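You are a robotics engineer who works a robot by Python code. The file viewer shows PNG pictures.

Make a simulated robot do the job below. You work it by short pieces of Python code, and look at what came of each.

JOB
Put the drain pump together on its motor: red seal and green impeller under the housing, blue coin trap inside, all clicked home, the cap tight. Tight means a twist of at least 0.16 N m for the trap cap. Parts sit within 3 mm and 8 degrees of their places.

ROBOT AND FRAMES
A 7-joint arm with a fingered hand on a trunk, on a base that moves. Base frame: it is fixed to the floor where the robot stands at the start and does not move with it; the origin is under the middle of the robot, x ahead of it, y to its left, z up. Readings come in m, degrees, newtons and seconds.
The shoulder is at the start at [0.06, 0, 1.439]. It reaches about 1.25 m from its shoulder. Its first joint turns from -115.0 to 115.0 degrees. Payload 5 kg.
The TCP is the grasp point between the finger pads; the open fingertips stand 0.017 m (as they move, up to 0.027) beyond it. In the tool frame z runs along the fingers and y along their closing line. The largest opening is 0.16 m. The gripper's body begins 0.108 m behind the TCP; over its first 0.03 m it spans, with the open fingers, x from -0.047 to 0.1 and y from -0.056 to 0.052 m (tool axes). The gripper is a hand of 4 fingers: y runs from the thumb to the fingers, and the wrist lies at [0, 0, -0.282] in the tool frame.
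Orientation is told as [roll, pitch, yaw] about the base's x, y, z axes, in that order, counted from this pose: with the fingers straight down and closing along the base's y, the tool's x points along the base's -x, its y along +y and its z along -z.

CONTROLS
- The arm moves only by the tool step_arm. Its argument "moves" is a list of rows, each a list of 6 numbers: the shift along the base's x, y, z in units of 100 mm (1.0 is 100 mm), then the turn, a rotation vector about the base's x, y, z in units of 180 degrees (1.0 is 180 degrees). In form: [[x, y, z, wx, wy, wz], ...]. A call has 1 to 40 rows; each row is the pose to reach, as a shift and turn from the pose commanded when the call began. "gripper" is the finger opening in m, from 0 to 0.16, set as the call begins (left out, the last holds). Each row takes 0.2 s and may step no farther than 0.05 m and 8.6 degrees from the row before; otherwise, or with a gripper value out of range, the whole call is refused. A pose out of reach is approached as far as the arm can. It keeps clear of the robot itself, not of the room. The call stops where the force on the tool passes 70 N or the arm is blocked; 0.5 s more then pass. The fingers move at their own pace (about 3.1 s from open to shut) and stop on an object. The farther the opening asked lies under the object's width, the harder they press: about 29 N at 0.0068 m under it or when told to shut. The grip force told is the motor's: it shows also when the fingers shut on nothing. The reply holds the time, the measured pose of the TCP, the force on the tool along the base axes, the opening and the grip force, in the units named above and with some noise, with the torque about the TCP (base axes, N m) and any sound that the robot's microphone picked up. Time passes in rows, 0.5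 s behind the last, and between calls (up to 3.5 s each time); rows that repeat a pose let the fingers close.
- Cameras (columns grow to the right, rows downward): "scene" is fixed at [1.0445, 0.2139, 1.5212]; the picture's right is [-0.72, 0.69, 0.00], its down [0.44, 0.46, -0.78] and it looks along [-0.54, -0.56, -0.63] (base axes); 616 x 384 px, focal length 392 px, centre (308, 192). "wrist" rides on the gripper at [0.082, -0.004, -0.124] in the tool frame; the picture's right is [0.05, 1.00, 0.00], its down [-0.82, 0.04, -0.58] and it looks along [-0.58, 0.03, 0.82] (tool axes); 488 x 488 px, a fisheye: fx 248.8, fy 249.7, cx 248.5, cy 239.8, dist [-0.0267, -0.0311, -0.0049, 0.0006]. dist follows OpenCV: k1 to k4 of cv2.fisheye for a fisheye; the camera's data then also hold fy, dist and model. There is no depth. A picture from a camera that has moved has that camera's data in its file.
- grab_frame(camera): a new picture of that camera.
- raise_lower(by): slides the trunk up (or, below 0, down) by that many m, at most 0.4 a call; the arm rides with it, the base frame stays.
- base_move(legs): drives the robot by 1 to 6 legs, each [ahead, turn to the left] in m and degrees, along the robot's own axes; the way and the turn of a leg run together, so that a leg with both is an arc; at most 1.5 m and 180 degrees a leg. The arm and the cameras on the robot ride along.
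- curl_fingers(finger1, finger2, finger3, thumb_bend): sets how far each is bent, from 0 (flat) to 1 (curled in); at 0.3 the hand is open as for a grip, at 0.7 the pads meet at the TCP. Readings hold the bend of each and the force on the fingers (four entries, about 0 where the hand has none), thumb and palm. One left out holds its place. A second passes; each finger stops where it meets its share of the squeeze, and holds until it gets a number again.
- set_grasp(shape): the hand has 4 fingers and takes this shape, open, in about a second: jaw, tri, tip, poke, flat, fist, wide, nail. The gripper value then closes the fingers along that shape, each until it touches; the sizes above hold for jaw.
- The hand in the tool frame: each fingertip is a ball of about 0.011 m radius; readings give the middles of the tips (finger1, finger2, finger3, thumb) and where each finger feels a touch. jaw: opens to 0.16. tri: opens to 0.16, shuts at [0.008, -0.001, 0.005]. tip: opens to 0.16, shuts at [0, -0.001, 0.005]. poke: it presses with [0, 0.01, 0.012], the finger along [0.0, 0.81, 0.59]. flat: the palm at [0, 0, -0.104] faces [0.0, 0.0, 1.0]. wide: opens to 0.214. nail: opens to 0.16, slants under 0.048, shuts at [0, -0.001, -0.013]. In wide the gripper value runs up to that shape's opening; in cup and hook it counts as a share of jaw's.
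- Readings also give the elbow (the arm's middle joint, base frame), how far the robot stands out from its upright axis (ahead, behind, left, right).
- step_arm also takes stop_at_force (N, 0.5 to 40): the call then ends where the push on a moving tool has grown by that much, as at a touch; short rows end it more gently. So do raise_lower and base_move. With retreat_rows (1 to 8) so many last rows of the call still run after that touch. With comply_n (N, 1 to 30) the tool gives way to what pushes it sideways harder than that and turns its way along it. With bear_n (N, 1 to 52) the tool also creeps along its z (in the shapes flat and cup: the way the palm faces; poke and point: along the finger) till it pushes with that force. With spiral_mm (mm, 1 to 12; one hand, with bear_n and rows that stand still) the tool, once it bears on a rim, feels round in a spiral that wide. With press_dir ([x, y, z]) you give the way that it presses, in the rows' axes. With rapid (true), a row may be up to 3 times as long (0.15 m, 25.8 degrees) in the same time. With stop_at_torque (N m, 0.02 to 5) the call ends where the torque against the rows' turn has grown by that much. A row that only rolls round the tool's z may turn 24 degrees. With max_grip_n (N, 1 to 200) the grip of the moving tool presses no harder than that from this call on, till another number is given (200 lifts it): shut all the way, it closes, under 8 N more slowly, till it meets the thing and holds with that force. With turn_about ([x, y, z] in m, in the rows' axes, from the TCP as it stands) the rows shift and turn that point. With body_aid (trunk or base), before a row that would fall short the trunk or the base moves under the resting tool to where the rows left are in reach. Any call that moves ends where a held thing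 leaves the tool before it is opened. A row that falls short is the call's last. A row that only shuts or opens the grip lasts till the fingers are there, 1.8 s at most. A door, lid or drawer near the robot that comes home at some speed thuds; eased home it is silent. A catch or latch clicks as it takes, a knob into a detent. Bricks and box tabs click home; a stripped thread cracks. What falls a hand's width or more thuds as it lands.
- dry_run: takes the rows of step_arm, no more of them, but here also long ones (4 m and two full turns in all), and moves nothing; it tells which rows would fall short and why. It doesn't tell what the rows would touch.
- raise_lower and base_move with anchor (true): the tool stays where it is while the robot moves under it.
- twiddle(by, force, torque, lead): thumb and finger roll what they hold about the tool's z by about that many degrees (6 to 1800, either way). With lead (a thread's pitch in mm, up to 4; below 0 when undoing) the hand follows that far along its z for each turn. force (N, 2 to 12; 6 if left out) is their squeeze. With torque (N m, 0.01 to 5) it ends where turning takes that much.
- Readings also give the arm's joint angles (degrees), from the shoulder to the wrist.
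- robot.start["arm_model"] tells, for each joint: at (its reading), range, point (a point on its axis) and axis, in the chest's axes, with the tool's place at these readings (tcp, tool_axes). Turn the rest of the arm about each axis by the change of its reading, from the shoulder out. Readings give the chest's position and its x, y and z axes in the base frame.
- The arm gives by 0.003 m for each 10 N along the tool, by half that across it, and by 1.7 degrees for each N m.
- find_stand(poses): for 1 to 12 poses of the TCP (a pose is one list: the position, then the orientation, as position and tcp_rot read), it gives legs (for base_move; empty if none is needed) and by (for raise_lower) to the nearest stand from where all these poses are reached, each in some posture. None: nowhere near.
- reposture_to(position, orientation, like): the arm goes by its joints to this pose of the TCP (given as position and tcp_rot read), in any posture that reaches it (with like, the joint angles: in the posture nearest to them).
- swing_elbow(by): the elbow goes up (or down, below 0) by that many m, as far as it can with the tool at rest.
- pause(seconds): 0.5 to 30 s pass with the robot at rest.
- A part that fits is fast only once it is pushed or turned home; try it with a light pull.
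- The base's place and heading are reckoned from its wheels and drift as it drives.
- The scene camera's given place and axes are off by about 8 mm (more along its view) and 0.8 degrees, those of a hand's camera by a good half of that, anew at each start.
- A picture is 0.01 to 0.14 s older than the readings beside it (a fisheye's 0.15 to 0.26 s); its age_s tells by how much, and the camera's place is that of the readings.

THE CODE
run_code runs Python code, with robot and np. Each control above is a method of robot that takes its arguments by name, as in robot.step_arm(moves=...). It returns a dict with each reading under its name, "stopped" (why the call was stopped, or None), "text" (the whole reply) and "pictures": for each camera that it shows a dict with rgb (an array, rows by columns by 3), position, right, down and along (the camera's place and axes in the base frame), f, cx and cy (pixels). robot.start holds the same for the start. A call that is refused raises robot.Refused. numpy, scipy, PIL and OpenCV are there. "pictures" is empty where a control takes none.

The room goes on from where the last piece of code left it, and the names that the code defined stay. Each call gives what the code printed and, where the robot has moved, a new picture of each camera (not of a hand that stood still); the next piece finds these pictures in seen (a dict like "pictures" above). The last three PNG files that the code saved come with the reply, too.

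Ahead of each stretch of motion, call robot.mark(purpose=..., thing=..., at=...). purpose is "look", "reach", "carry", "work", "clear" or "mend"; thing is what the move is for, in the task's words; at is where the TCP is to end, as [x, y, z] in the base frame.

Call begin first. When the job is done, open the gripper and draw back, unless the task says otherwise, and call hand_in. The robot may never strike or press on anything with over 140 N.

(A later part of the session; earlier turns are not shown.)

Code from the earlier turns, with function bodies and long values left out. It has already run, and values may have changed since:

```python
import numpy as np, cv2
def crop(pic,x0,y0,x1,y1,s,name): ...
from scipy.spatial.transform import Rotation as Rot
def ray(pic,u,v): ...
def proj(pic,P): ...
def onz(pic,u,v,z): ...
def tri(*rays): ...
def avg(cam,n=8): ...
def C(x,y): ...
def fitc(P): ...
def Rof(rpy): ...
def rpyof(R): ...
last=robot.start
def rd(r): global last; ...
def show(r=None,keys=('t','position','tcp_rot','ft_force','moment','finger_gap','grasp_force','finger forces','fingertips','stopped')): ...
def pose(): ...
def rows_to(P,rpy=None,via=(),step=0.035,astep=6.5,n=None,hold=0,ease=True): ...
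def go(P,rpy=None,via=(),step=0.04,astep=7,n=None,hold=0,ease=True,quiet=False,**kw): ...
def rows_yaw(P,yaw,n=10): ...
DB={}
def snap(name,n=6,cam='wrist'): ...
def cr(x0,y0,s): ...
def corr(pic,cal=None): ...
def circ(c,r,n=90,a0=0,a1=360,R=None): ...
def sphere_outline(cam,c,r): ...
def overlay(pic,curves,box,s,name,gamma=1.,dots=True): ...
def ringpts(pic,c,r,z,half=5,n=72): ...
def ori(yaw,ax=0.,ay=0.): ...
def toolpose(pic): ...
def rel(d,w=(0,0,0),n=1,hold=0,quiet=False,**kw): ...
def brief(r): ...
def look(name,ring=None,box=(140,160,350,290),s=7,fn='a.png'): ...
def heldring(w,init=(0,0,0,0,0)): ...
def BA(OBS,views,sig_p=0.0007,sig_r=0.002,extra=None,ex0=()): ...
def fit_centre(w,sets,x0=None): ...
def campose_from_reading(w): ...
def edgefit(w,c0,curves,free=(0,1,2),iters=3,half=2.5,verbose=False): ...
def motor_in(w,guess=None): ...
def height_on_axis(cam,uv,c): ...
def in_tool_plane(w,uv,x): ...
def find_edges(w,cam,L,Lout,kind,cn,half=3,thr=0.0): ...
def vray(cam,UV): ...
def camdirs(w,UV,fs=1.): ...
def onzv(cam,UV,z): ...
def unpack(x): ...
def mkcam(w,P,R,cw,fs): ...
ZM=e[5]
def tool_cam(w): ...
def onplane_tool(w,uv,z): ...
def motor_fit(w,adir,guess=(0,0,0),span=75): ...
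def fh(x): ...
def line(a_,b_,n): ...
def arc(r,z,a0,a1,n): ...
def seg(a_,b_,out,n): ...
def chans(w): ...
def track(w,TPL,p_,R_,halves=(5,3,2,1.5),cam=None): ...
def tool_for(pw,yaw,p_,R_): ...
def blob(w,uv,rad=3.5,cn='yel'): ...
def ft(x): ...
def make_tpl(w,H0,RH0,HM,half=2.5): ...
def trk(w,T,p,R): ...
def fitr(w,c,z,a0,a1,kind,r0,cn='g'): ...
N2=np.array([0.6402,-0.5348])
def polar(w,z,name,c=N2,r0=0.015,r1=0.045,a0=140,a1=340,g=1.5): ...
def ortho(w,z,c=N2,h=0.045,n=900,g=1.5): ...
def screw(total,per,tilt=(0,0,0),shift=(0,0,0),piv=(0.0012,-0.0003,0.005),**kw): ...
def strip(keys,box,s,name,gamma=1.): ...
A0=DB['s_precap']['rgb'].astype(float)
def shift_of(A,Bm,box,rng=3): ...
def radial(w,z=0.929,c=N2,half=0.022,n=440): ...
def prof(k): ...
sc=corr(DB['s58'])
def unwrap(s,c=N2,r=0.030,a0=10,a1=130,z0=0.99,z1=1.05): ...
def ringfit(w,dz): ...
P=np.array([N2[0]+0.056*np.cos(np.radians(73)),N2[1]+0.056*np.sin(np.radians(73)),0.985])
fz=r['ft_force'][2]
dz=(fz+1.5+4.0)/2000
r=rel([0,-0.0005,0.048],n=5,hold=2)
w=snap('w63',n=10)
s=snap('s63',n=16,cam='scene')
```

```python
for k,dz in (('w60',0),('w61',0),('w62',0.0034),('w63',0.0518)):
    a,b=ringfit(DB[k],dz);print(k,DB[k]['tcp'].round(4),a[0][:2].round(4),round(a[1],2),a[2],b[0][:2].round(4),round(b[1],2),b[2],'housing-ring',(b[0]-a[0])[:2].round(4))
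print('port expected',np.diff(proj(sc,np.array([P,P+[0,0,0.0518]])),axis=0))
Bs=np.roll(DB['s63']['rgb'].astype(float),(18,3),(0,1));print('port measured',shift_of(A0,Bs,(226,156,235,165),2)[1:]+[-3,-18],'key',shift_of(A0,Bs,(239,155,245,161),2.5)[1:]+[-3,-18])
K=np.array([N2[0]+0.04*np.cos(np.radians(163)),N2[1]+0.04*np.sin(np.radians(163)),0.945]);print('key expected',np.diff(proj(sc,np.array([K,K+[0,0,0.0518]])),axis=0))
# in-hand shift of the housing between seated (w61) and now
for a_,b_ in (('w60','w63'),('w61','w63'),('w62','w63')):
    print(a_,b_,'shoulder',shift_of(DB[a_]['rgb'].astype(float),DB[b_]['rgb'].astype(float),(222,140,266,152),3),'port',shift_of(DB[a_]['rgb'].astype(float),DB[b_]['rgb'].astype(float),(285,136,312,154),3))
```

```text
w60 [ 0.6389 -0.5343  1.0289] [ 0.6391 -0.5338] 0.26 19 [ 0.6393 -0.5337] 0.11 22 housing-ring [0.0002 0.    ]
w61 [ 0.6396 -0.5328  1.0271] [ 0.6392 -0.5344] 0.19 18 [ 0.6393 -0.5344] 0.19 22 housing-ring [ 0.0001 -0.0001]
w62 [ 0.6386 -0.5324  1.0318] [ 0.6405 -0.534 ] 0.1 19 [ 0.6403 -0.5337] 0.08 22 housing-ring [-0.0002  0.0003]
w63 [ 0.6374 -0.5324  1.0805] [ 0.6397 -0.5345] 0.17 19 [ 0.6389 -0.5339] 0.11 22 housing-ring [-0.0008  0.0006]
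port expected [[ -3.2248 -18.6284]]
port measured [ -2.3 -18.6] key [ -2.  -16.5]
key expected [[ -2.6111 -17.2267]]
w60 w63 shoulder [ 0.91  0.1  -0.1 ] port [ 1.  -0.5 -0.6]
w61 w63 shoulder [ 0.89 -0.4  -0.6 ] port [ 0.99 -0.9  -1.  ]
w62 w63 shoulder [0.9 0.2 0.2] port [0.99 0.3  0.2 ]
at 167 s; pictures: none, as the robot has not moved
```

```python
robot.mark(purpose='mend',thing='housing',at=[0.639,-0.5335,1.029])
r=rel([0.0009,-0.0007,-0.036],n=4,quiet=True);print(r['position'],r['ft_force'],r.get('heard'))
rows=[[0,0,-0.02*i,0,0,0] for i in range(1,12)]
r=rd(robot.step_arm(moves=rows,stop_at_force=7));brief(r)
if r['position'][2]<1.0325:
    r=rel([0,0,0],n=1,hold=5,bear_n=20,press_dir=[0,0,-1])
w=snap('w64',n=10);s=snap('s64',n=12,cam='scene')
print('port',shift_of(A0,s['rgb'].astype(float),(226,156,235,165),2.5))
strip(['s56','s64'],(200,125,256,195),10,'s.png')
```

```text
[0.6384, -0.534, 1.0441] [0.2, 0.2, -1.6] None
t: 170.8
position: [0.6394, -0.5339, 1.0295]
tcp_rot: [0.3, -0.1, 127.8]
ft_force: [0.0, 0.8, 0.3]
moment: [-0.07, 0.01, -0.01]
finger_gap: 0.0436
grasp_force: 29.1
bend: [0.64, 0.57, 0.66, 0.56]
finger forces: [13.1, 9.0, 10.5, 0.0, 26.9, 0.1]
fingertips: [[0.0296, 0.0227, 0.0062], [-0.0004, 0.037, 0.0066], [-0.0304, 0.0201, 0.0064], [0.0007, -0.0391, 0.0035]]
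touch: [[0.0241, 0.0177, 0.0064], [0.0009, 0.0287, 0.0062], [-0.0226, 0.0174, 0.0064], [-0.0006, -0.0304, 0.0044]]
joint angles: [27.8, 64.5, -24.4, 78.4, 32.0, 44.1, 79.0]
joints allow a turn about the tool's z of: [110.0, -310.0]
stopped in row 10: the force on the tool changed by as much as was asked; the commanded pose now lies on the row's line, as far along as the tool got
STOP: stopped in row 10: the force on the tool changed by as much as was asked; the commanded pose now lies on the row's line, as far along as the tool got
t: 172.2
position: [0.6396, -0.5335, 1.0284]
tcp_rot: [0.3, 0.0, 127.8]
ft_force: [0.8, 3.9, 18.0]
mean force: [-0.17, 3.14, 13.99]
moment: [-0.08, 0.06, -0.03]
finger_gap: 0.0439
grasp_force: 28.8
bend: [0.64, 0.57, 0.66, 0.56]
finger forces: [13.2, 9.7, 12.1, 0.0, 30.6, 0.0]
fingertips: [[0.0298, 0.0209, 0.0065], [-0.0004, 0.037, 0.0066], [-0.0302, 0.0185, 0.0053], [0.0007, -0.0391, 0.0035]]
touch: [[0.0245, 0.0182, 0.0058], [0.0012, 0.029, 0.0061], [-0.0229, 0.0173, 0.0052], [-0.001, -0.0298, 0.0026]]
joint angles: [27.8, 64.8, -24.4, 78.3, 32.1, 43.9, 79.1]
joints allow a turn about the tool's z of: [110.0, -310.0]
port [ 0.89  0.2  -0.1 ]
at 172 s; pictures: scene, wrist, s.png
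```

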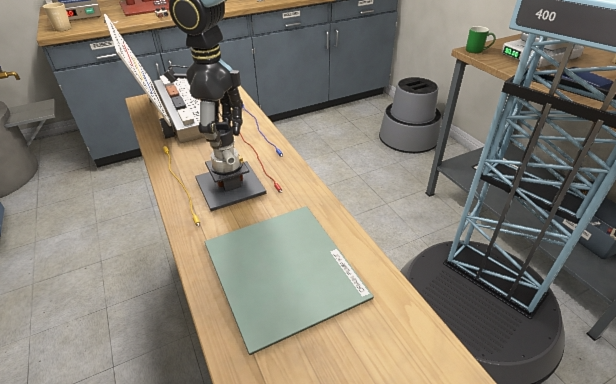

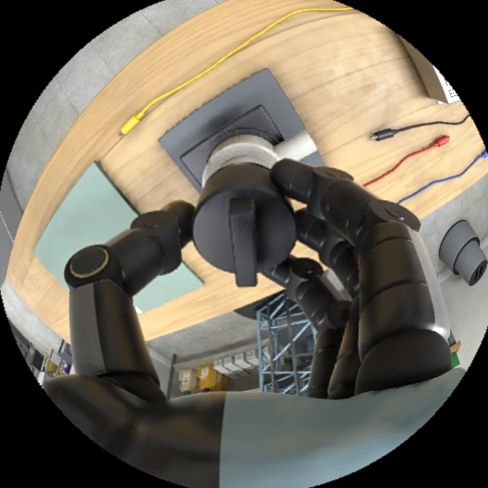

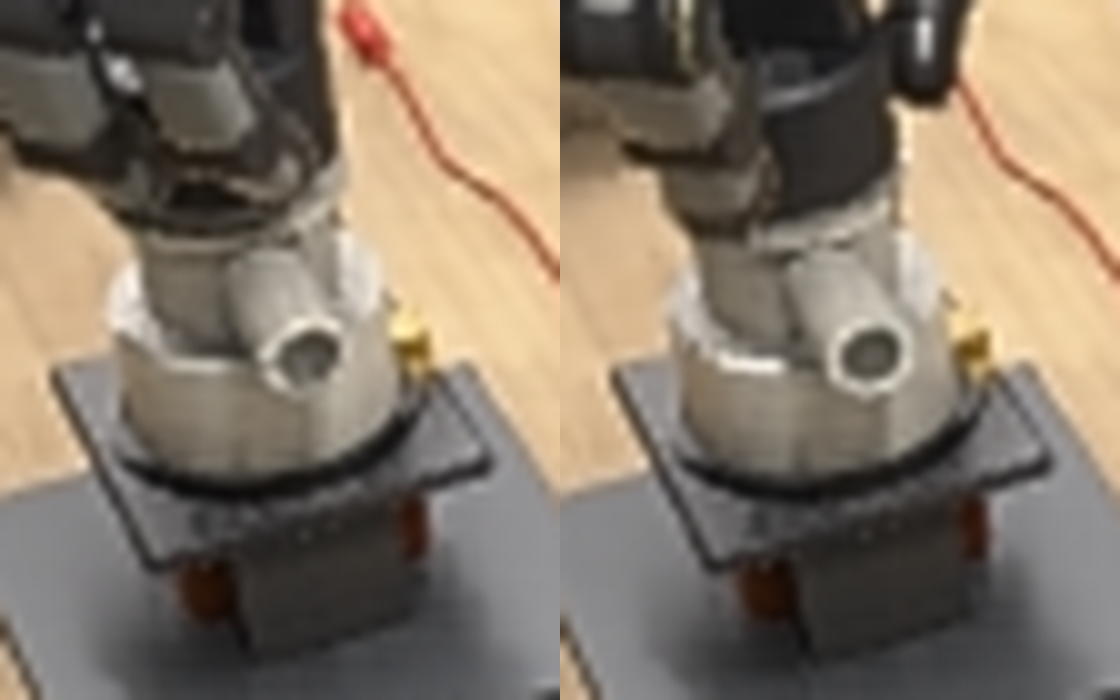

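```python
robot.mark(purpose='mend',thing='housing',at=[0.640,-0.5338,0.988])
# unload and open, then down round the waist while turning the thumb away from the port
z0=0.0088
rows=[[0,0.004,z0*10*0.7,0,0,0],[0,0.005,z0*10,0,0,0],[0,0.005,z0*10,0,0,0],[0,0.005,z0*10,0,0,-2/180]]
for t in (0.15,0.4,0.68,0.9,1,1):
    rows.append([0,0.005*(1-t)+0.002*t,(z0-0.0415*t)*10,0,0,-(2+18*min(1,t*1.3))/180])
r=rd(robot.step_arm(moves=rows,gripper=0.076));brief(r)
w=snap('w65',n=8);s=snap('s65',n=10,cam='scene')
print('port',shift_of(A0,s['rgb'].astype(float),(226,156,235,165),2.5))
crop(s,170,70,290,200,7,'s.png');crop(w,120,110,370,360,4,'c.png')
```

```text
t: 174.3
position: [0.6397, -0.5335, 0.9868]
tcp_rot: [0.3, -0.3, 108.0]
ft_force: [0.2, -0.4, 1.3]
moment: [-0.02, -0.03, 0.02]
finger_gap: 0.0767
grasp_force: 0.1
bend: [0.51, 0.51, 0.51, 0.51]
finger forces: [0.0, 0.0, 0.0, 0.0, 0.1, 0.1]
fingertips: [[0.0295, 0.0473, 0.0059], [0.0003, 0.0492, 0.006], [-0.0294, 0.0486, 0.0054], [-0.0005, -0.0509, 0.0035]]
joint angles: [26.5, 69.1, -27.1, 76.7, 38.0, 43.7, 95.6]
joints allow a turn about the tool's z of: [90.0, -330.0]
port [ 0.87  0.4  -0.1 ]
at 174 s; pictures: scene, wrist, s.png, c.png
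```

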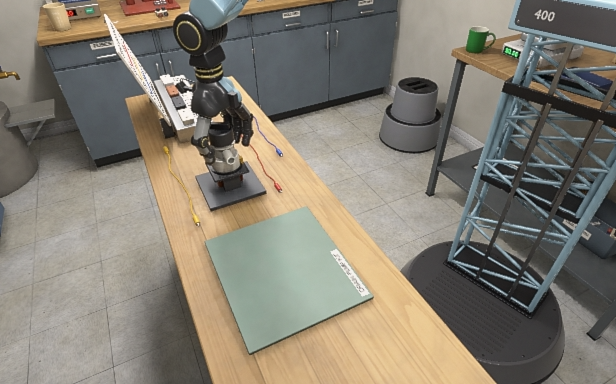

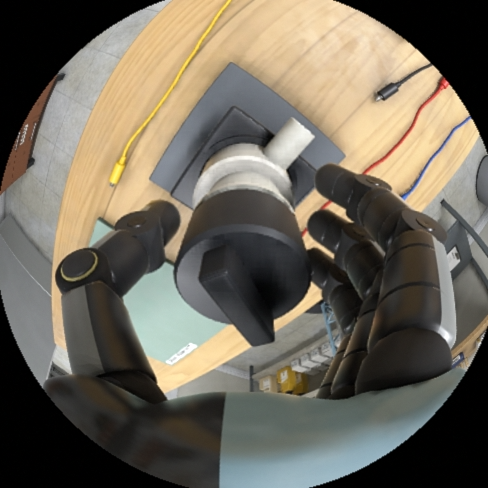

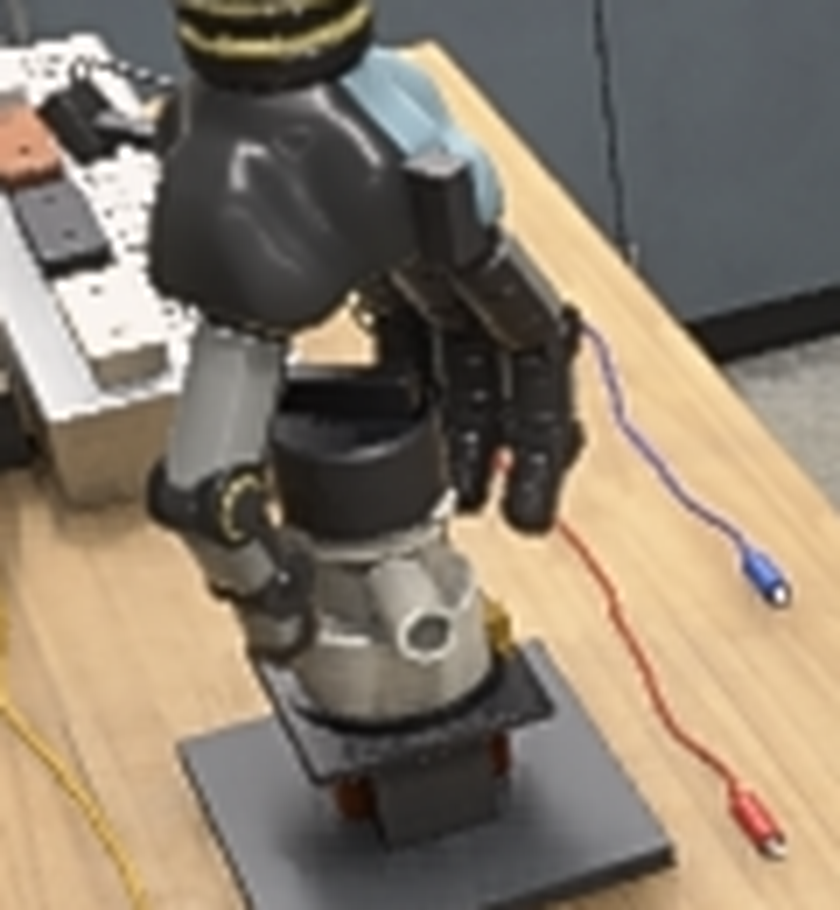

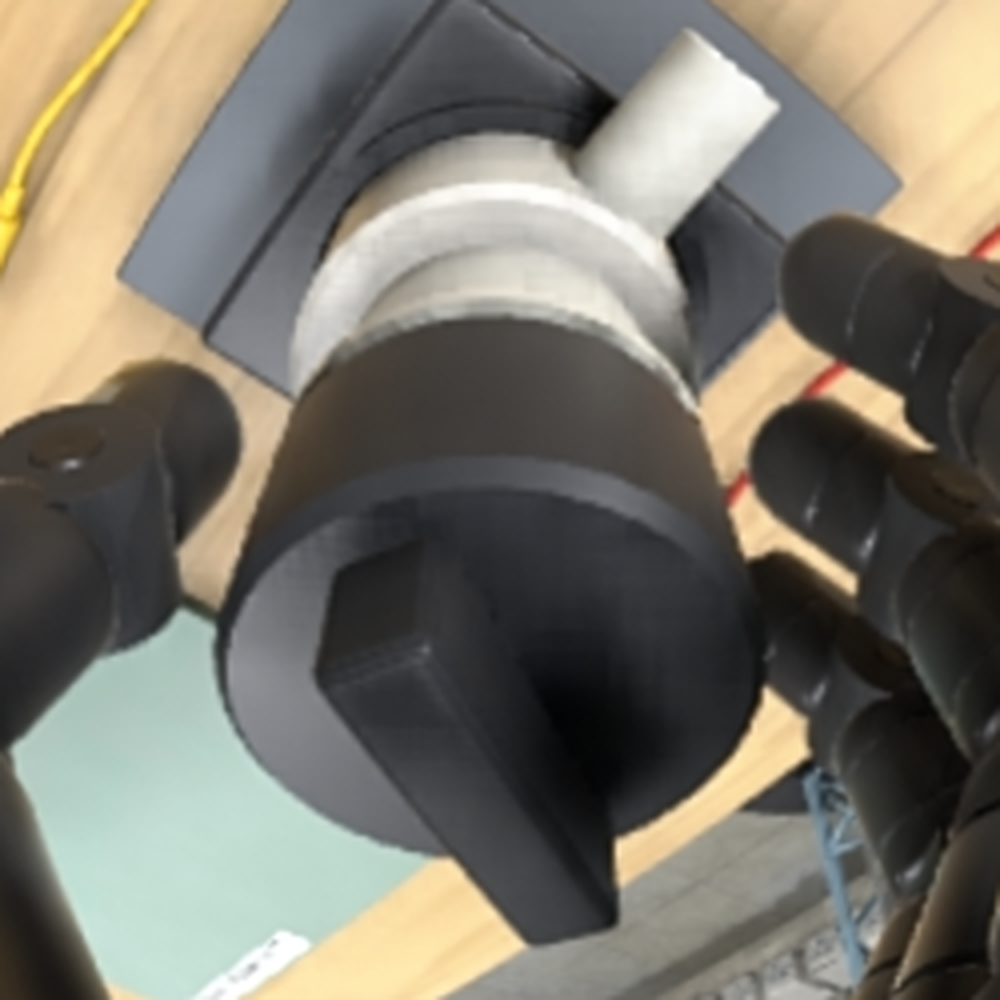

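```python
r=rel([0,0,0],n=1,hold=4,gripper=0.0,max_grip_n=20)
r=rel([0,0,0],n=1,hold=3,bear_n=9,press_dir=[0,0,-1])
if 'heard' not in r['text']:
    r=rel([0,0,0],n=1,hold=4,bear_n=20,press_dir=[0,0,-1])
w=snap('w66',n=8);s=snap('s66',n=10,cam='scene')
print('port',shift_of(A0,s['rgb'].astype(float),(226,156,235,165),2.5))
crop(s,170,70,290,200,7,'s.png');crop(w,120,110,370,360,4,'c.png')
```

```text
t: 177.0
position: [0.6394, -0.5337, 0.987]
tcp_rot: [0.3, -0.2, 108.1]
ft_force: [-0.8, 1.3, 0.4]
mean force: [0.09, 0.02, 0.16]
moment: [-0.02, 0.0, 0.01]
finger_gap: 0.0364
grasp_force: 0.1
bend: [0.66, 0.58, 0.67, 0.58]
finger forces: [0.7, 0.1, 0.0, 0.1, 0.3, 0.1]
fingertips: [[0.0296, 0.0176, 0.0065], [-0.0004, 0.0347, 0.0061], [-0.0296, 0.0168, 0.006], [0.0003, -0.0381, 0.0044]]
touch: [[0.0214, 0.0133, 0.0063], -, -, -]
joint angles: [26.5, 69.1, -27.1, 76.7, 38.0, 43.6, 95.5]
joints allow a turn about the tool's z of: [90.0, -330.0]
t: 178.3
position: [0.6411, -0.5343, 0.9855]
tcp_rot: [0.5, -0.1, 108.0]
ft_force: [0.8, 1.8, 6.3]
mean force: [-1.3, 0.9, 6.33]
moment: [-0.12, 0.21, -0.04]
finger_gap: 0.033
grasp_force: 20.2
bend: [0.68, 0.58, 0.71, 0.59]
finger forces: [6.3, 8.2, 4.6, 0.0, 17.9, 0.0]
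fingertips: [[0.03, 0.0154, 0.0051], [-0.0002, 0.034, 0.0058], [-0.0297, 0.0084, 0.0049], [0.0, -0.0341, 0.0044]]
touch: [[0.0232, 0.0133, 0.0084], [0.0051, 0.0324, 0.017], [-0.0219, 0.0059, 0.0049], [0.0019, -0.0245, 0.0033]]
joint angles: [26.3, 69.4, -27.3, 76.5, 37.9, 43.6, 95.8]
joints allow a turn about the tool's z of: [90.0, -330.0]
heard: snap
port [0.85 0.3  0.1 ]
at 178 s; pictures: scene, wrist, s.png, c.png
```

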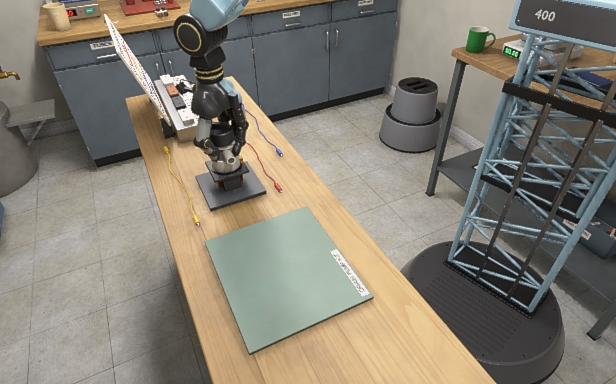

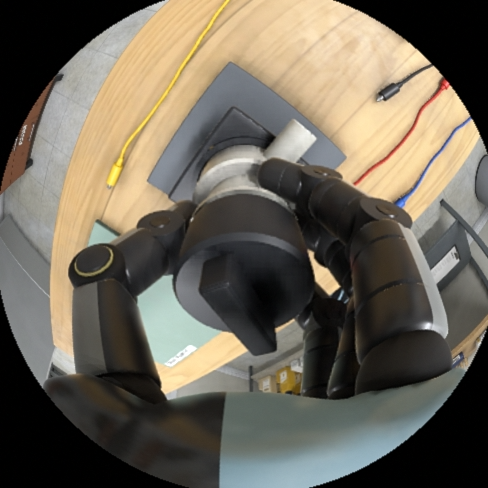

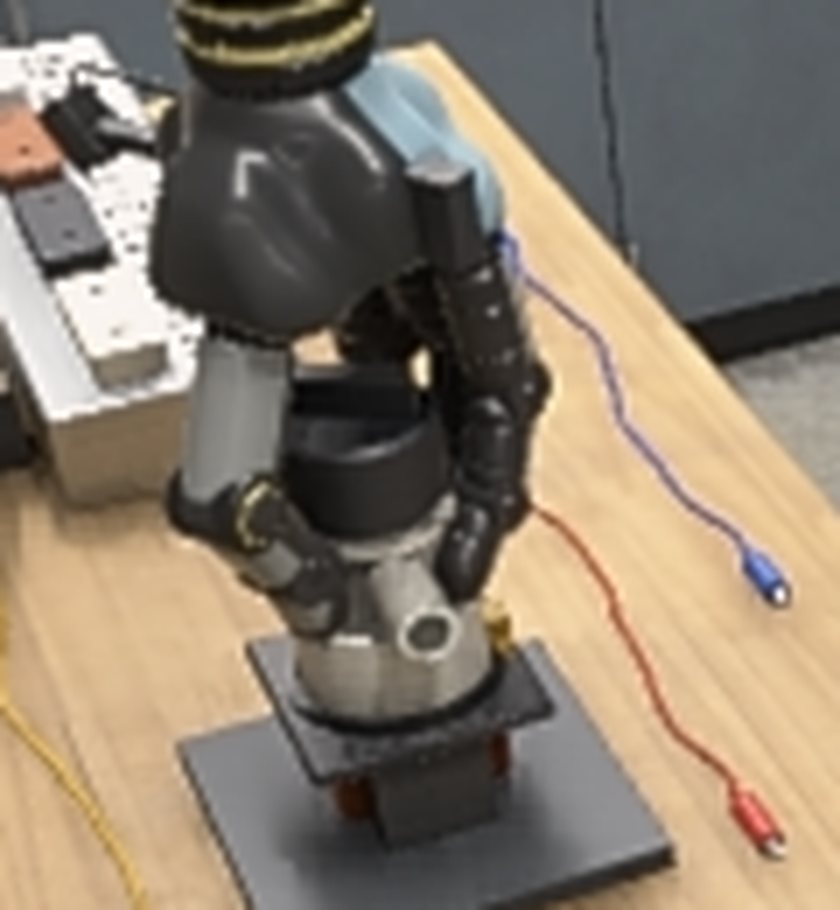

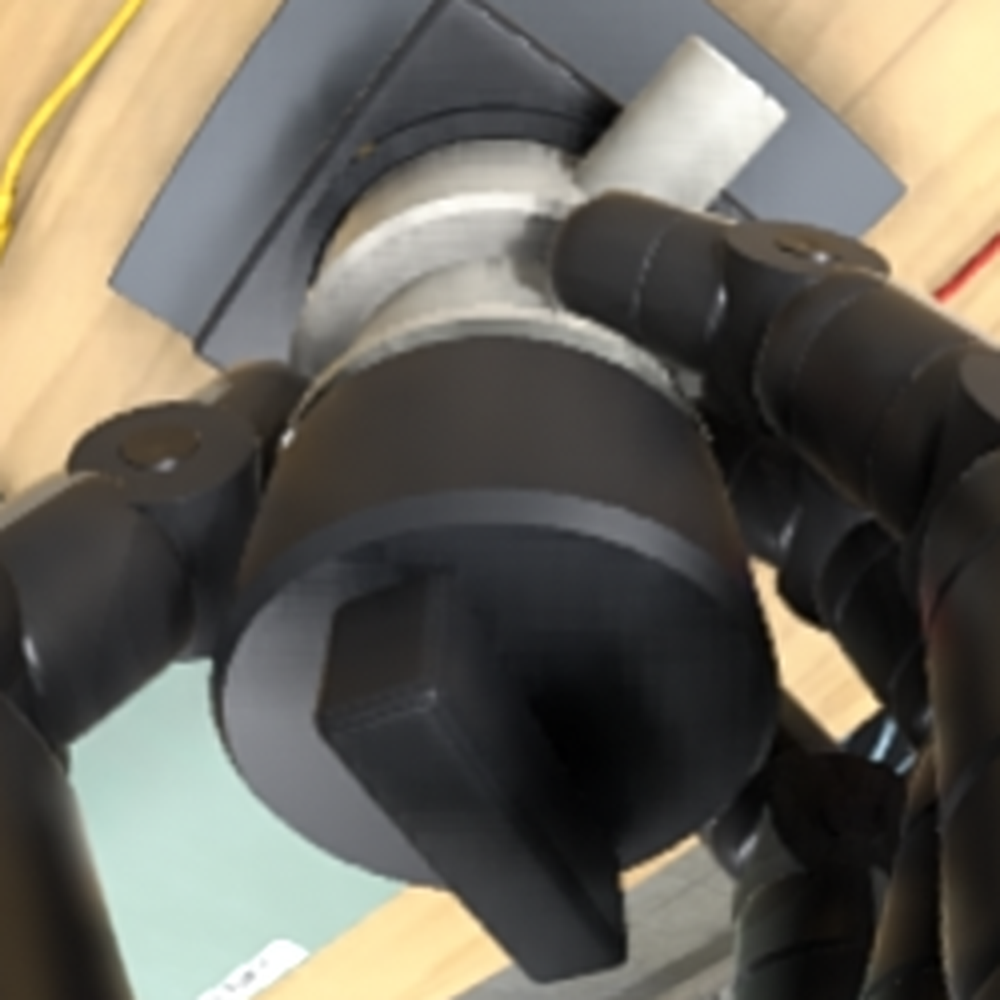

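```python
robot.mark(purpose='work',thing='housing',at=[0.6405,-0.5338,0.987])
r=rel([-0.0002,0.0003,0.0055],n=3,hold=3)
s=snap('s67',n=10,cam='scene');print('port',shift_of(A0,s['rgb'].astype(float),(226,156,235,165),2.5))
```

```text
t: 179.7
position: [0.6412, -0.5342, 0.986]
tcp_rot: [0.3, -0.3, 108.0]
ft_force: [3.6, -1.4, -0.3]
mean force: [2.79, -0.71, -0.4]
moment: [0.01, 0.07, 0.05]
finger_gap: 0.0324
grasp_force: 20.6
bend: [0.68, 0.58, 0.71, 0.59]
finger forces: [5.5, 6.6, 4.1, 0.0, 17.1, 0.0]
fingertips: [[0.03, 0.0154, 0.0051], [-0.0002, 0.034, 0.0058], [-0.0297, 0.0084, 0.0049], [0.0, -0.0341, 0.0044]]
touch: [[0.0217, 0.0137, 0.0049], [0.0049, 0.0323, 0.0161], [-0.0218, 0.0053, 0.0048], [0.0022, -0.0249, 0.0039]]
joint angles: [26.4, 69.2, -27.1, 76.7, 38.0, 43.6, 95.6]
joints allow a turn about the tool's z of: [90.0, -330.0]
port [0.85 0.3  0.1 ]
at 180 s; pictures: scene, wrist
```

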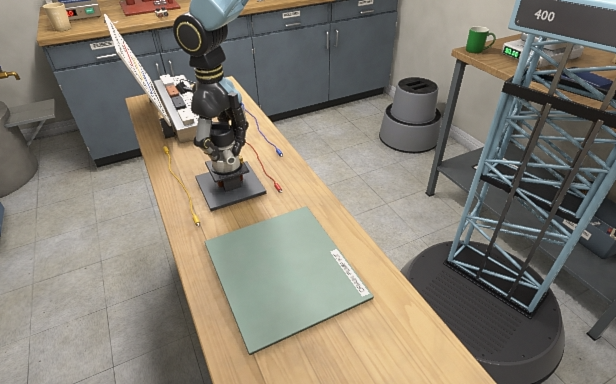

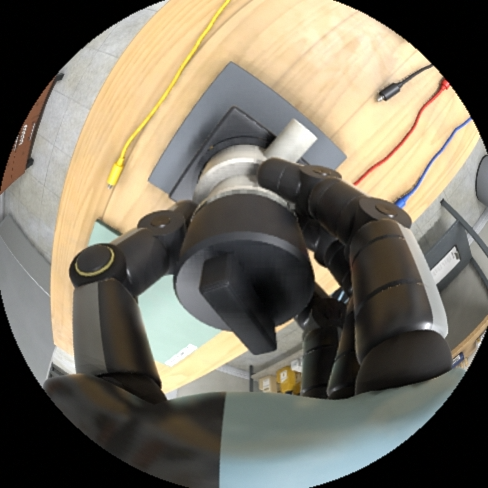

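```python
r=rel([0.0007,-0.0002,0.0021],n=2,hold=3)
s=snap('s68',n=10,cam='scene');w=snap('w68',n=6);print('port',shift_of(A0,s['rgb'].astype(float),(226,156,235,165),2.5))
```

```text
t: 180.8
position: [0.6398, -0.5336, 0.9868]
tcp_rot: [0.3, -0.4, 107.9]
ft_force: [0.0, 1.2, -5.2]
mean force: [0.36, 0.92, -5.83]
moment: [-0.01, 0.13, -0.01]
finger_gap: 0.0317
grasp_force: 20.7
bend: [0.68, 0.58, 0.71, 0.59]
finger forces: [5.6, 7.0, 4.4, 0.1, 16.2, 0.1]
fingertips: [[0.0297, 0.0162, 0.0059], [0.0002, 0.0338, 0.0072], [-0.0297, 0.0078, 0.0052], [0.0, -0.0341, 0.0044]]
touch: [[0.0221, 0.0132, 0.0061], [0.0049, 0.0316, 0.0157], [-0.022, 0.006, 0.0046], [0.0025, -0.0241, 0.0049]]
joint angles: [26.4, 69.2, -27.2, 76.6, 37.9, 43.8, 95.7]
joints allow a turn about the tool's z of: [90.0, -330.0]
port [0.85 0.3  0.1 ]
at 181 s; pictures: scene, wrist
```

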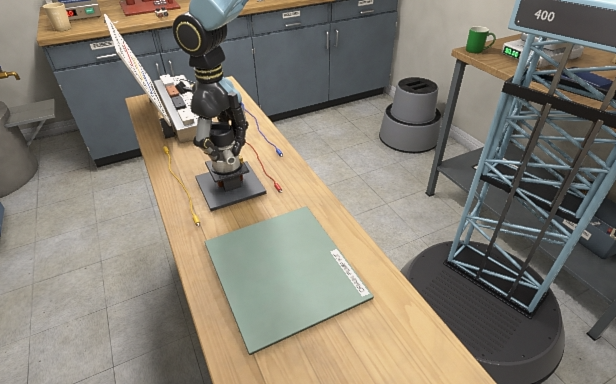

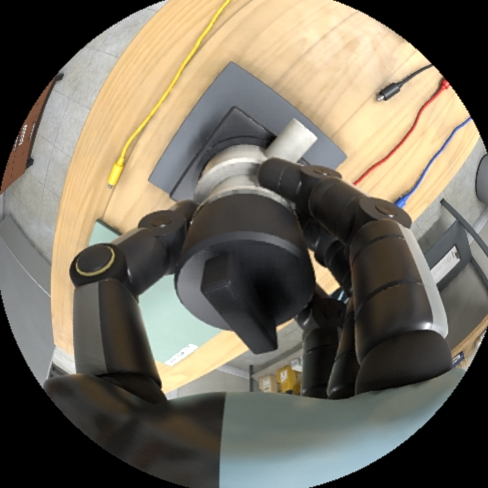

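```python
robot.mark(purpose='reach',thing='trap cap',at=[0.640,-0.5341,1.030])
p_now,R_now=pose()
lev=Rot.from_rotvec([-0.3,0.3,0],degrees=True)
rows=[[0,0,-0.028,0,0,0]]*4
for t,a in ((0.15,0),(0.42,2),(0.72,8),(0.93,16),(1,24)):
    Rm=Rot.from_rotvec([0,0,a],degrees=True)*Rot.from_rotvec(lev.as_rotvec()*t)
    rows.append([0.002*t,-0.004*t,-0.028+0.435*t,*map(float,Rm.as_rotvec(degrees=True)/180)])
sh=rows[-1][:3]
for a in (38,58,80,102,124,146,168,190,212,234,256,277,294,305,308,308,308):
    Rm=Rot.from_rotvec([0,0,a],degrees=True)*lev
    v=Rm.as_rotvec(degrees=True)
    rows.append([*sh,*map(float,v/180)])
print(robot.dry_run(moves=rows)['text'])
try:
    r=rd(robot.step_arm(moves=rows,gripper=0.082));brief(r)
except robot.Refused as e: print('refused',e)
w=snap('w69',n=10);s=snap('s69',n=10,cam='scene');print('port',shift_of(A0,s['rgb'].astype(float),(226,156,235,165),2.5))
crop(s,170,70,290,200,7,'s.png');crop(w,144,110,344,310,5,'c.png')
```

```text
would fall short: row 17, 18, 19, 20 (row 17: joint 7 at its end (1 is at the shoulder); short by 0.0 m and 76.0 degrees; another posture of the arm reaches the last pose; with body_aid the robot looks for a place from which the rows are in reach)
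fingertips at the last pose, as now bent (base frame): [[0.61, -0.55, 1.025], [0.611, -0.515, 1.024], [0.65, -0.504, 1.025], [0.668, -0.553, 1.027]]
t: 186.3
position: [0.6399, -0.5345, 1.0311]
tcp_rot: [0.5, 0.1, 55.9]
ft_force: [0.2, -0.7, 0.2]
mean force: [-0.01, -0.12, -0.46]
moment: [0.0, -0.01, 0.02]
finger_gap: 0.0823
grasp_force: 0.1
bend: [0.5, 0.49, 0.5, 0.49]
finger forces: [0.0, 0.0, 0.1, 0.0, 0.0, 0.0]
fingertips: [[0.0295, 0.0516, 0.0071], [-0.0003, 0.0521, 0.0065], [-0.0301, 0.0504, 0.0059], [-0.0001, -0.0536, 0.0045]]
joint angles: [64.4, 68.6, 37.3, 77.9, -47.7, 50.2, -159.3]
joints allow a turn about the tool's z of: [360.0, -20.0]
port [ 0.9  0.3 -0.1]
at 186 s; pictures: scene, wrist, s.png, c.png
```

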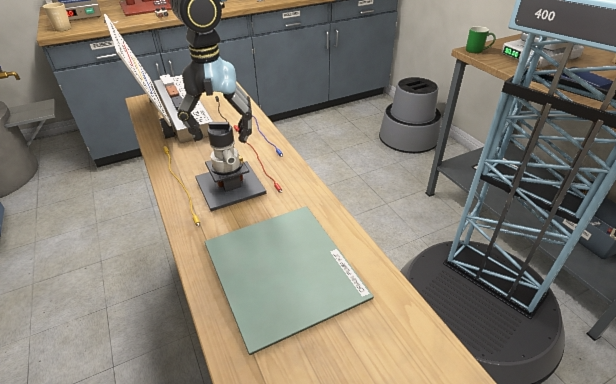

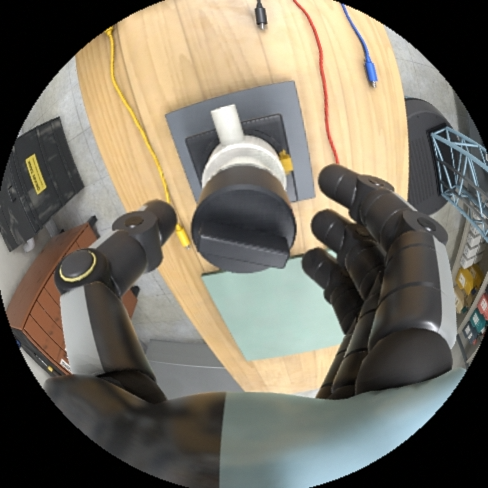

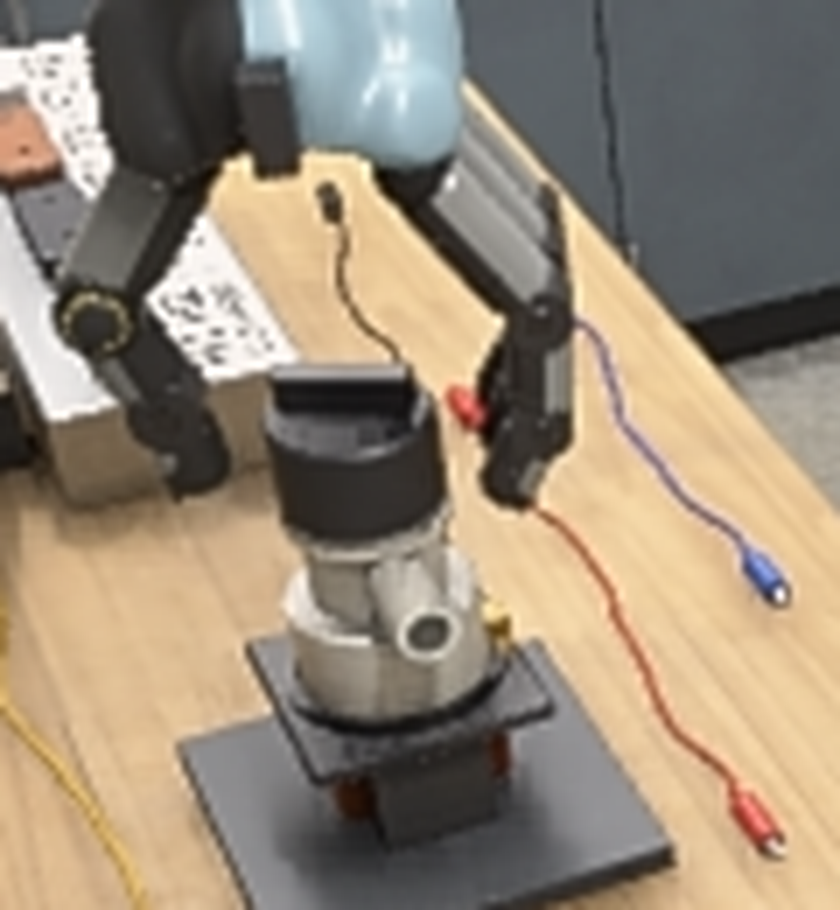

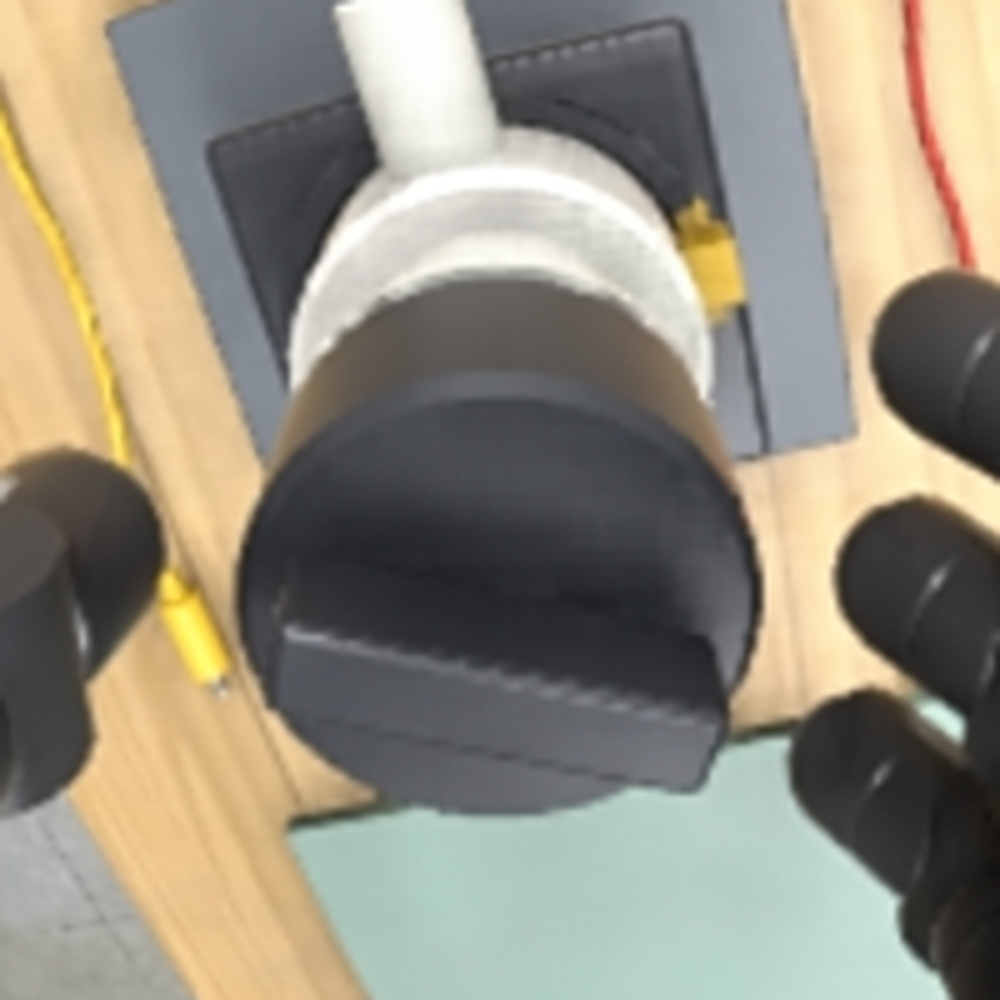

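```python
def capaxis(w,zb=1.007,full=True):
    pt,Rt=toolpose(w);cam=corr(w);az=np.degrees(np.arctan2(*(cam['position'][:2]-N2)[::-1]))
    cv=[(0.03,0,az-50,az+50,'+','g'),(0.03,0.031,az+65,az+100,'+','g'),(0.03,0.031,az-100,az-65,'+','g')]
    if full: cv+=[(0.03,0.031,az+150,az+205,'+','g')]
    x,res,n=edgefit(w,[*N2,zb],cv,free=(0,1,2))
    return x,Rt.T@(x-pt),res,n
for k,zb in (('w69',1.007),):
    print([np.round(a,4) for a in capaxis(DB[k],zb)])
# same fit on the picture from the mat, whose answer the touch points confirmed
w=DB['w50'];pt,Rt=toolpose(w);az=160
x,res,n=edgefit(w,[0.7042,-0.1532,ZM],[(0.03,0,az-50,az+50,'+','g'),(0.03,0.031,az+100,az+160,'+','g'),(0.03,0.031,az-160,az-100,'+','g')],free=(0,1,2));print((Rt.T@(x-pt)).round(4),res,n)
print(ringfit(DB['w69'],0)[1])
```

```text
[array([ 0.6407, -0.5337,  1.0059]), array([-0.0005, -0.0008,  0.0241]), np.float64(0.1799), np.int64(53)]
[ 0.001  -0.0014  0.0244] 0.20017722931935783 55
(array([ 0.6403, -0.5346,  0.    ]), np.float64(0.14824329559479904), 22)
at 186 s; pictures: none, as the robot has not moved
```

```python
robot.mark(purpose='work',thing='trap cap',at=[0.640,-0.5341,1.028])
def line_(r):
    print(r['t'],r['position'],r['tcp_rot'],'F',r['ft_force'],r.get('mean force'),'M',r['moment'],'grip',r['grasp_force'],r['finger forces'],'heard:',[l for l in r['text'].split('\n') if l.startswith('heard')],r['stopped'])
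r=rel([0,0,0],w=(-0.2,-0.35,0),n=1,hold=7,gripper=0.0,max_grip_n=11,quiet=True);line_(r)
if r['grasp_force']<8: r=rel([0,0,0],n=1,hold=2,quiet=True);line_(r)
def screw(total,per,shift=(0,0,0),piv=(0,-0.0008,0.005),hold=0,**kw):
    Rc=pose()[1];n=int(np.ceil(abs(total)/per));rows=[]
    for i in range(1,n+1):
        k=min(1,i/3)
        rows.append([*map(float,np.array(shift)*10*k),0,0,-total*i/n/180])
    rows+=[rows[-1]]*hold
    r=rd(robot.step_arm(moves=rows,turn_about=[float(x) for x in Rc@np.array(piv)],**kw));line_(r);return r
F=np.array(r['ft_force'][:2]);print(r['touch'])
r=screw(91,7,shift=(*(np.clip(F/3000,-0.001,0.001)*(np.linalg.norm(F)>1.5)),0),piv=(-0.0003,-0.0008,0.005),bear_n=7,press_dir=[0,0,-1],stop_at_torque=0.18)
w=snap('w70',n=8);s=snap('s70',n=10,cam='scene');print('port',shift_of(A0,s['rgb'].astype(float),(226,156,235,165),2.5))
crop(s,170,70,290,200,7,'s.png');crop(w,144,110,344,310,5,'c.png')
```

```text
188.4 [0.6396, -0.5343, 1.0315] [0.3, 0.2, 55.9] F [-0.8, 0.5, 0.6] [-0.02, 0.19, -0.1] M [0.01, 0.03, 0.01] grip 0.2 [1.1, 0.3, 0.0, 0.0, 0.5, 0.0] heard: [] None
189.2 [0.6395, -0.5343, 1.031] [0.2, 0.2, 55.9] F [-2.0, 0.9, -0.3] [-0.97, 0.52, -0.1] M [-0.03, 0.01, 0.02] grip 11.1 [4.1, 2.9, 2.6, 0.0, 9.1, 0.1] heard: [] None
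[[0.0228, 0.0189, 0.0064], [-0.0008, 0.0287, 0.0067], [-0.0237, 0.0177, 0.007], [0.0007, -0.0301, 0.0048]]
192.2 [0.6398, -0.5346, 1.0277] [-0.1, -0.1, -35.1] F [-0.6, 0.0, 7.4] None M [0.08, 0.07, 0.02] grip 11.0 [5.1, 4.1, 3.6, 0.0, 10.8, 0.0] heard: [] None
port [0.83 0.3  0.1 ]
at 192 s; pictures: scene, wrist, s.png, c.png
```

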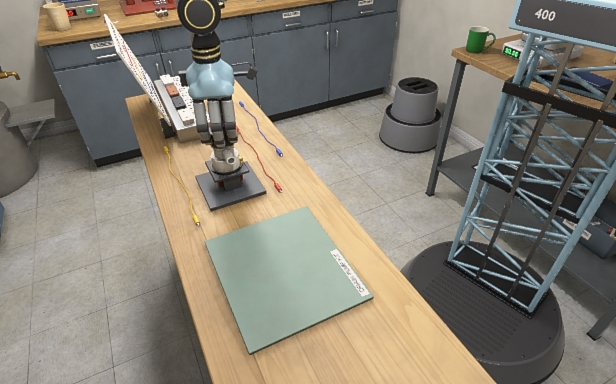

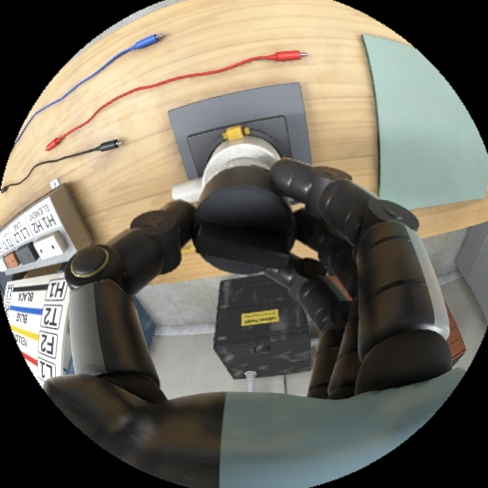

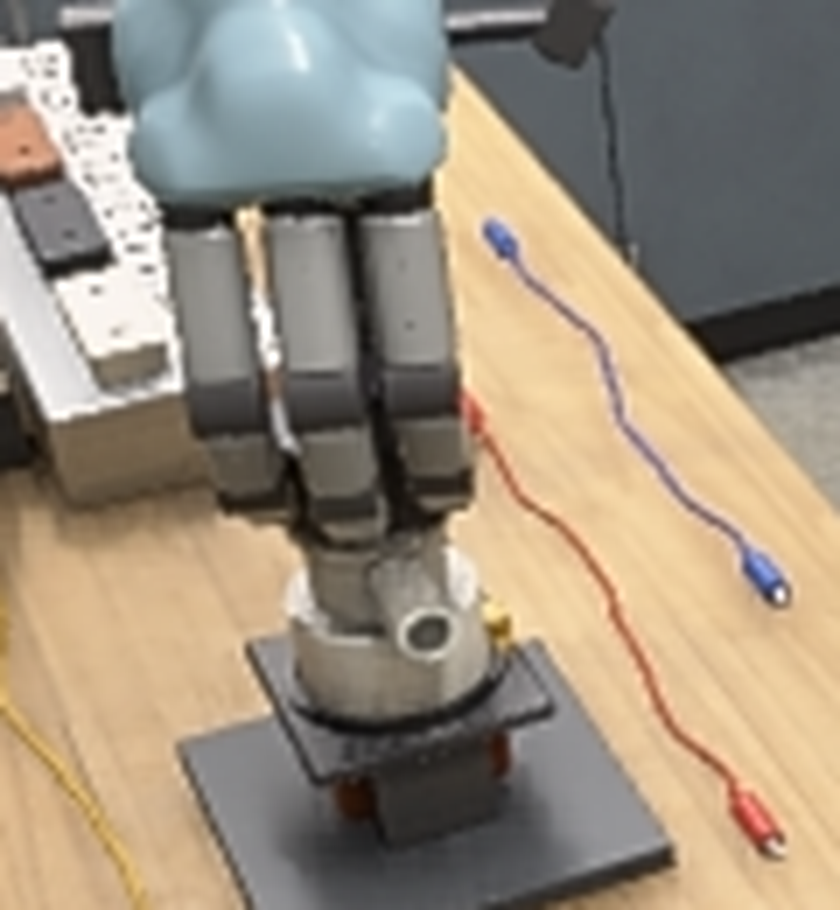

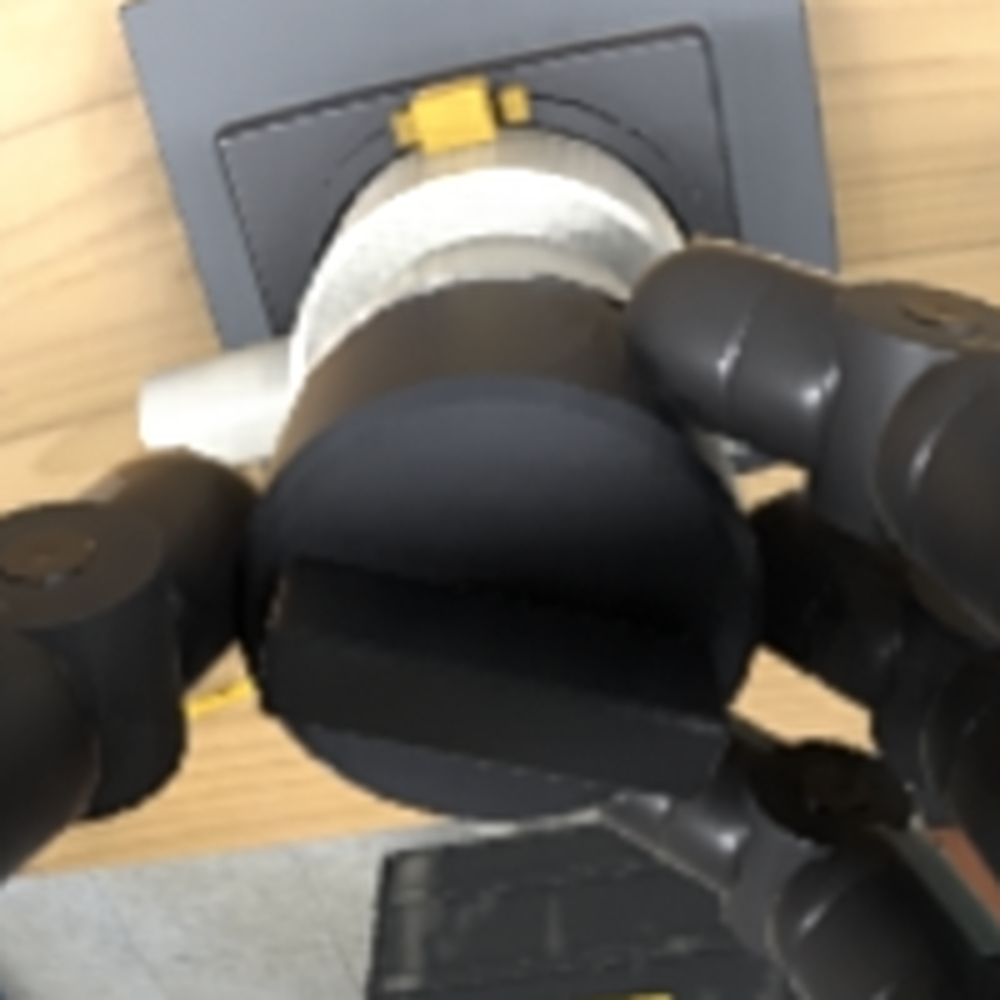

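```python
turned=91
for seg_ in (96,96,90):
    F=np.array(last['ft_force'][:2])
    sh=np.clip(F/3000,-0.001,0.001)*(np.linalg.norm(F)>1.8)
    r=screw(seg_,6,shift=(*sh,0),piv=(-0.0003,-0.0008,0.005),bear_n=7,press_dir=[0,0,-1],stop_at_torque=0.18)
    if r['stopped'] or 'heard' in r['text'] or r['moment'][2]>0.12 or np.linalg.norm(r['ft_force'][:2])>4: break
w=snap('w71',n=8);s=snap('s71',n=10,cam='scene');print('port',shift_of(A0,s['rgb'].astype(float),(226,156,235,165),2.5))
crop(s,170,70,290,200,7,'s.png');crop(w,144,110,344,310,5,'c.png');brief(r)
```

```text
195.9 [0.6412, -0.5349, 1.0269] [0.2, 0.2, -131.3] F [-3.0, 1.2, 5.6] None M [0.05, 0.03, 0.03] grip 11.0 [4.8, 3.6, 4.2, 0.0, 12.4, 0.1] heard: [] None
199.5 [0.6396, -0.5352, 1.0259] [0.1, 0.2, 132.8] F [-0.5, 1.1, 5.3] None M [-0.02, 0.02, 0.04] grip 11.5 [5.4, 4.4, 4.3, 0.0, 10.7, 0.0] heard: [] None
203.0 [0.6381, -0.5342, 1.0246] [0.1, 0.2, 43.1] F [0.1, 0.4, 5.9] None M [-0.03, 0.07, 0.04] grip 10.9 [5.6, 4.4, 4.9, 0.0, 10.7, 0.1] heard: [] None
port [ 0.87  0.4  -0.1 ]
t: 203.0
position: [0.6381, -0.5342, 1.0246]
tcp_rot: [0.1, 0.2, 43.1]
ft_force: [0.1, 0.4, 5.9]
moment: [-0.03, 0.07, 0.04]
finger_gap: 0.0424
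grasp_force: 10.9
bend: [0.64, 0.57, 0.64, 0.57]
finger forces: [5.6, 4.4, 4.9, 0.0, 10.7, 0.1]
fingertips: [[0.0299, 0.0217, 0.0071], [0.0001, 0.0374, 0.0068], [-0.0297, 0.0214, 0.005], [-0.0002, -0.0397, 0.0042]]
touch: [[0.0229, 0.0182, 0.0067], [0.0004, 0.0288, 0.0059], [-0.023, 0.0172, 0.0061], [0.0014, -0.0295, 0.0038]]
joint angles: [19.0, 70.3, -40.7, 78.1, 51.8, 51.1, 153.0]
joints allow a turn about the tool's z of: [20.0, -360.0]
at 203 s; pictures: scene, wrist, s.png, c.png
```

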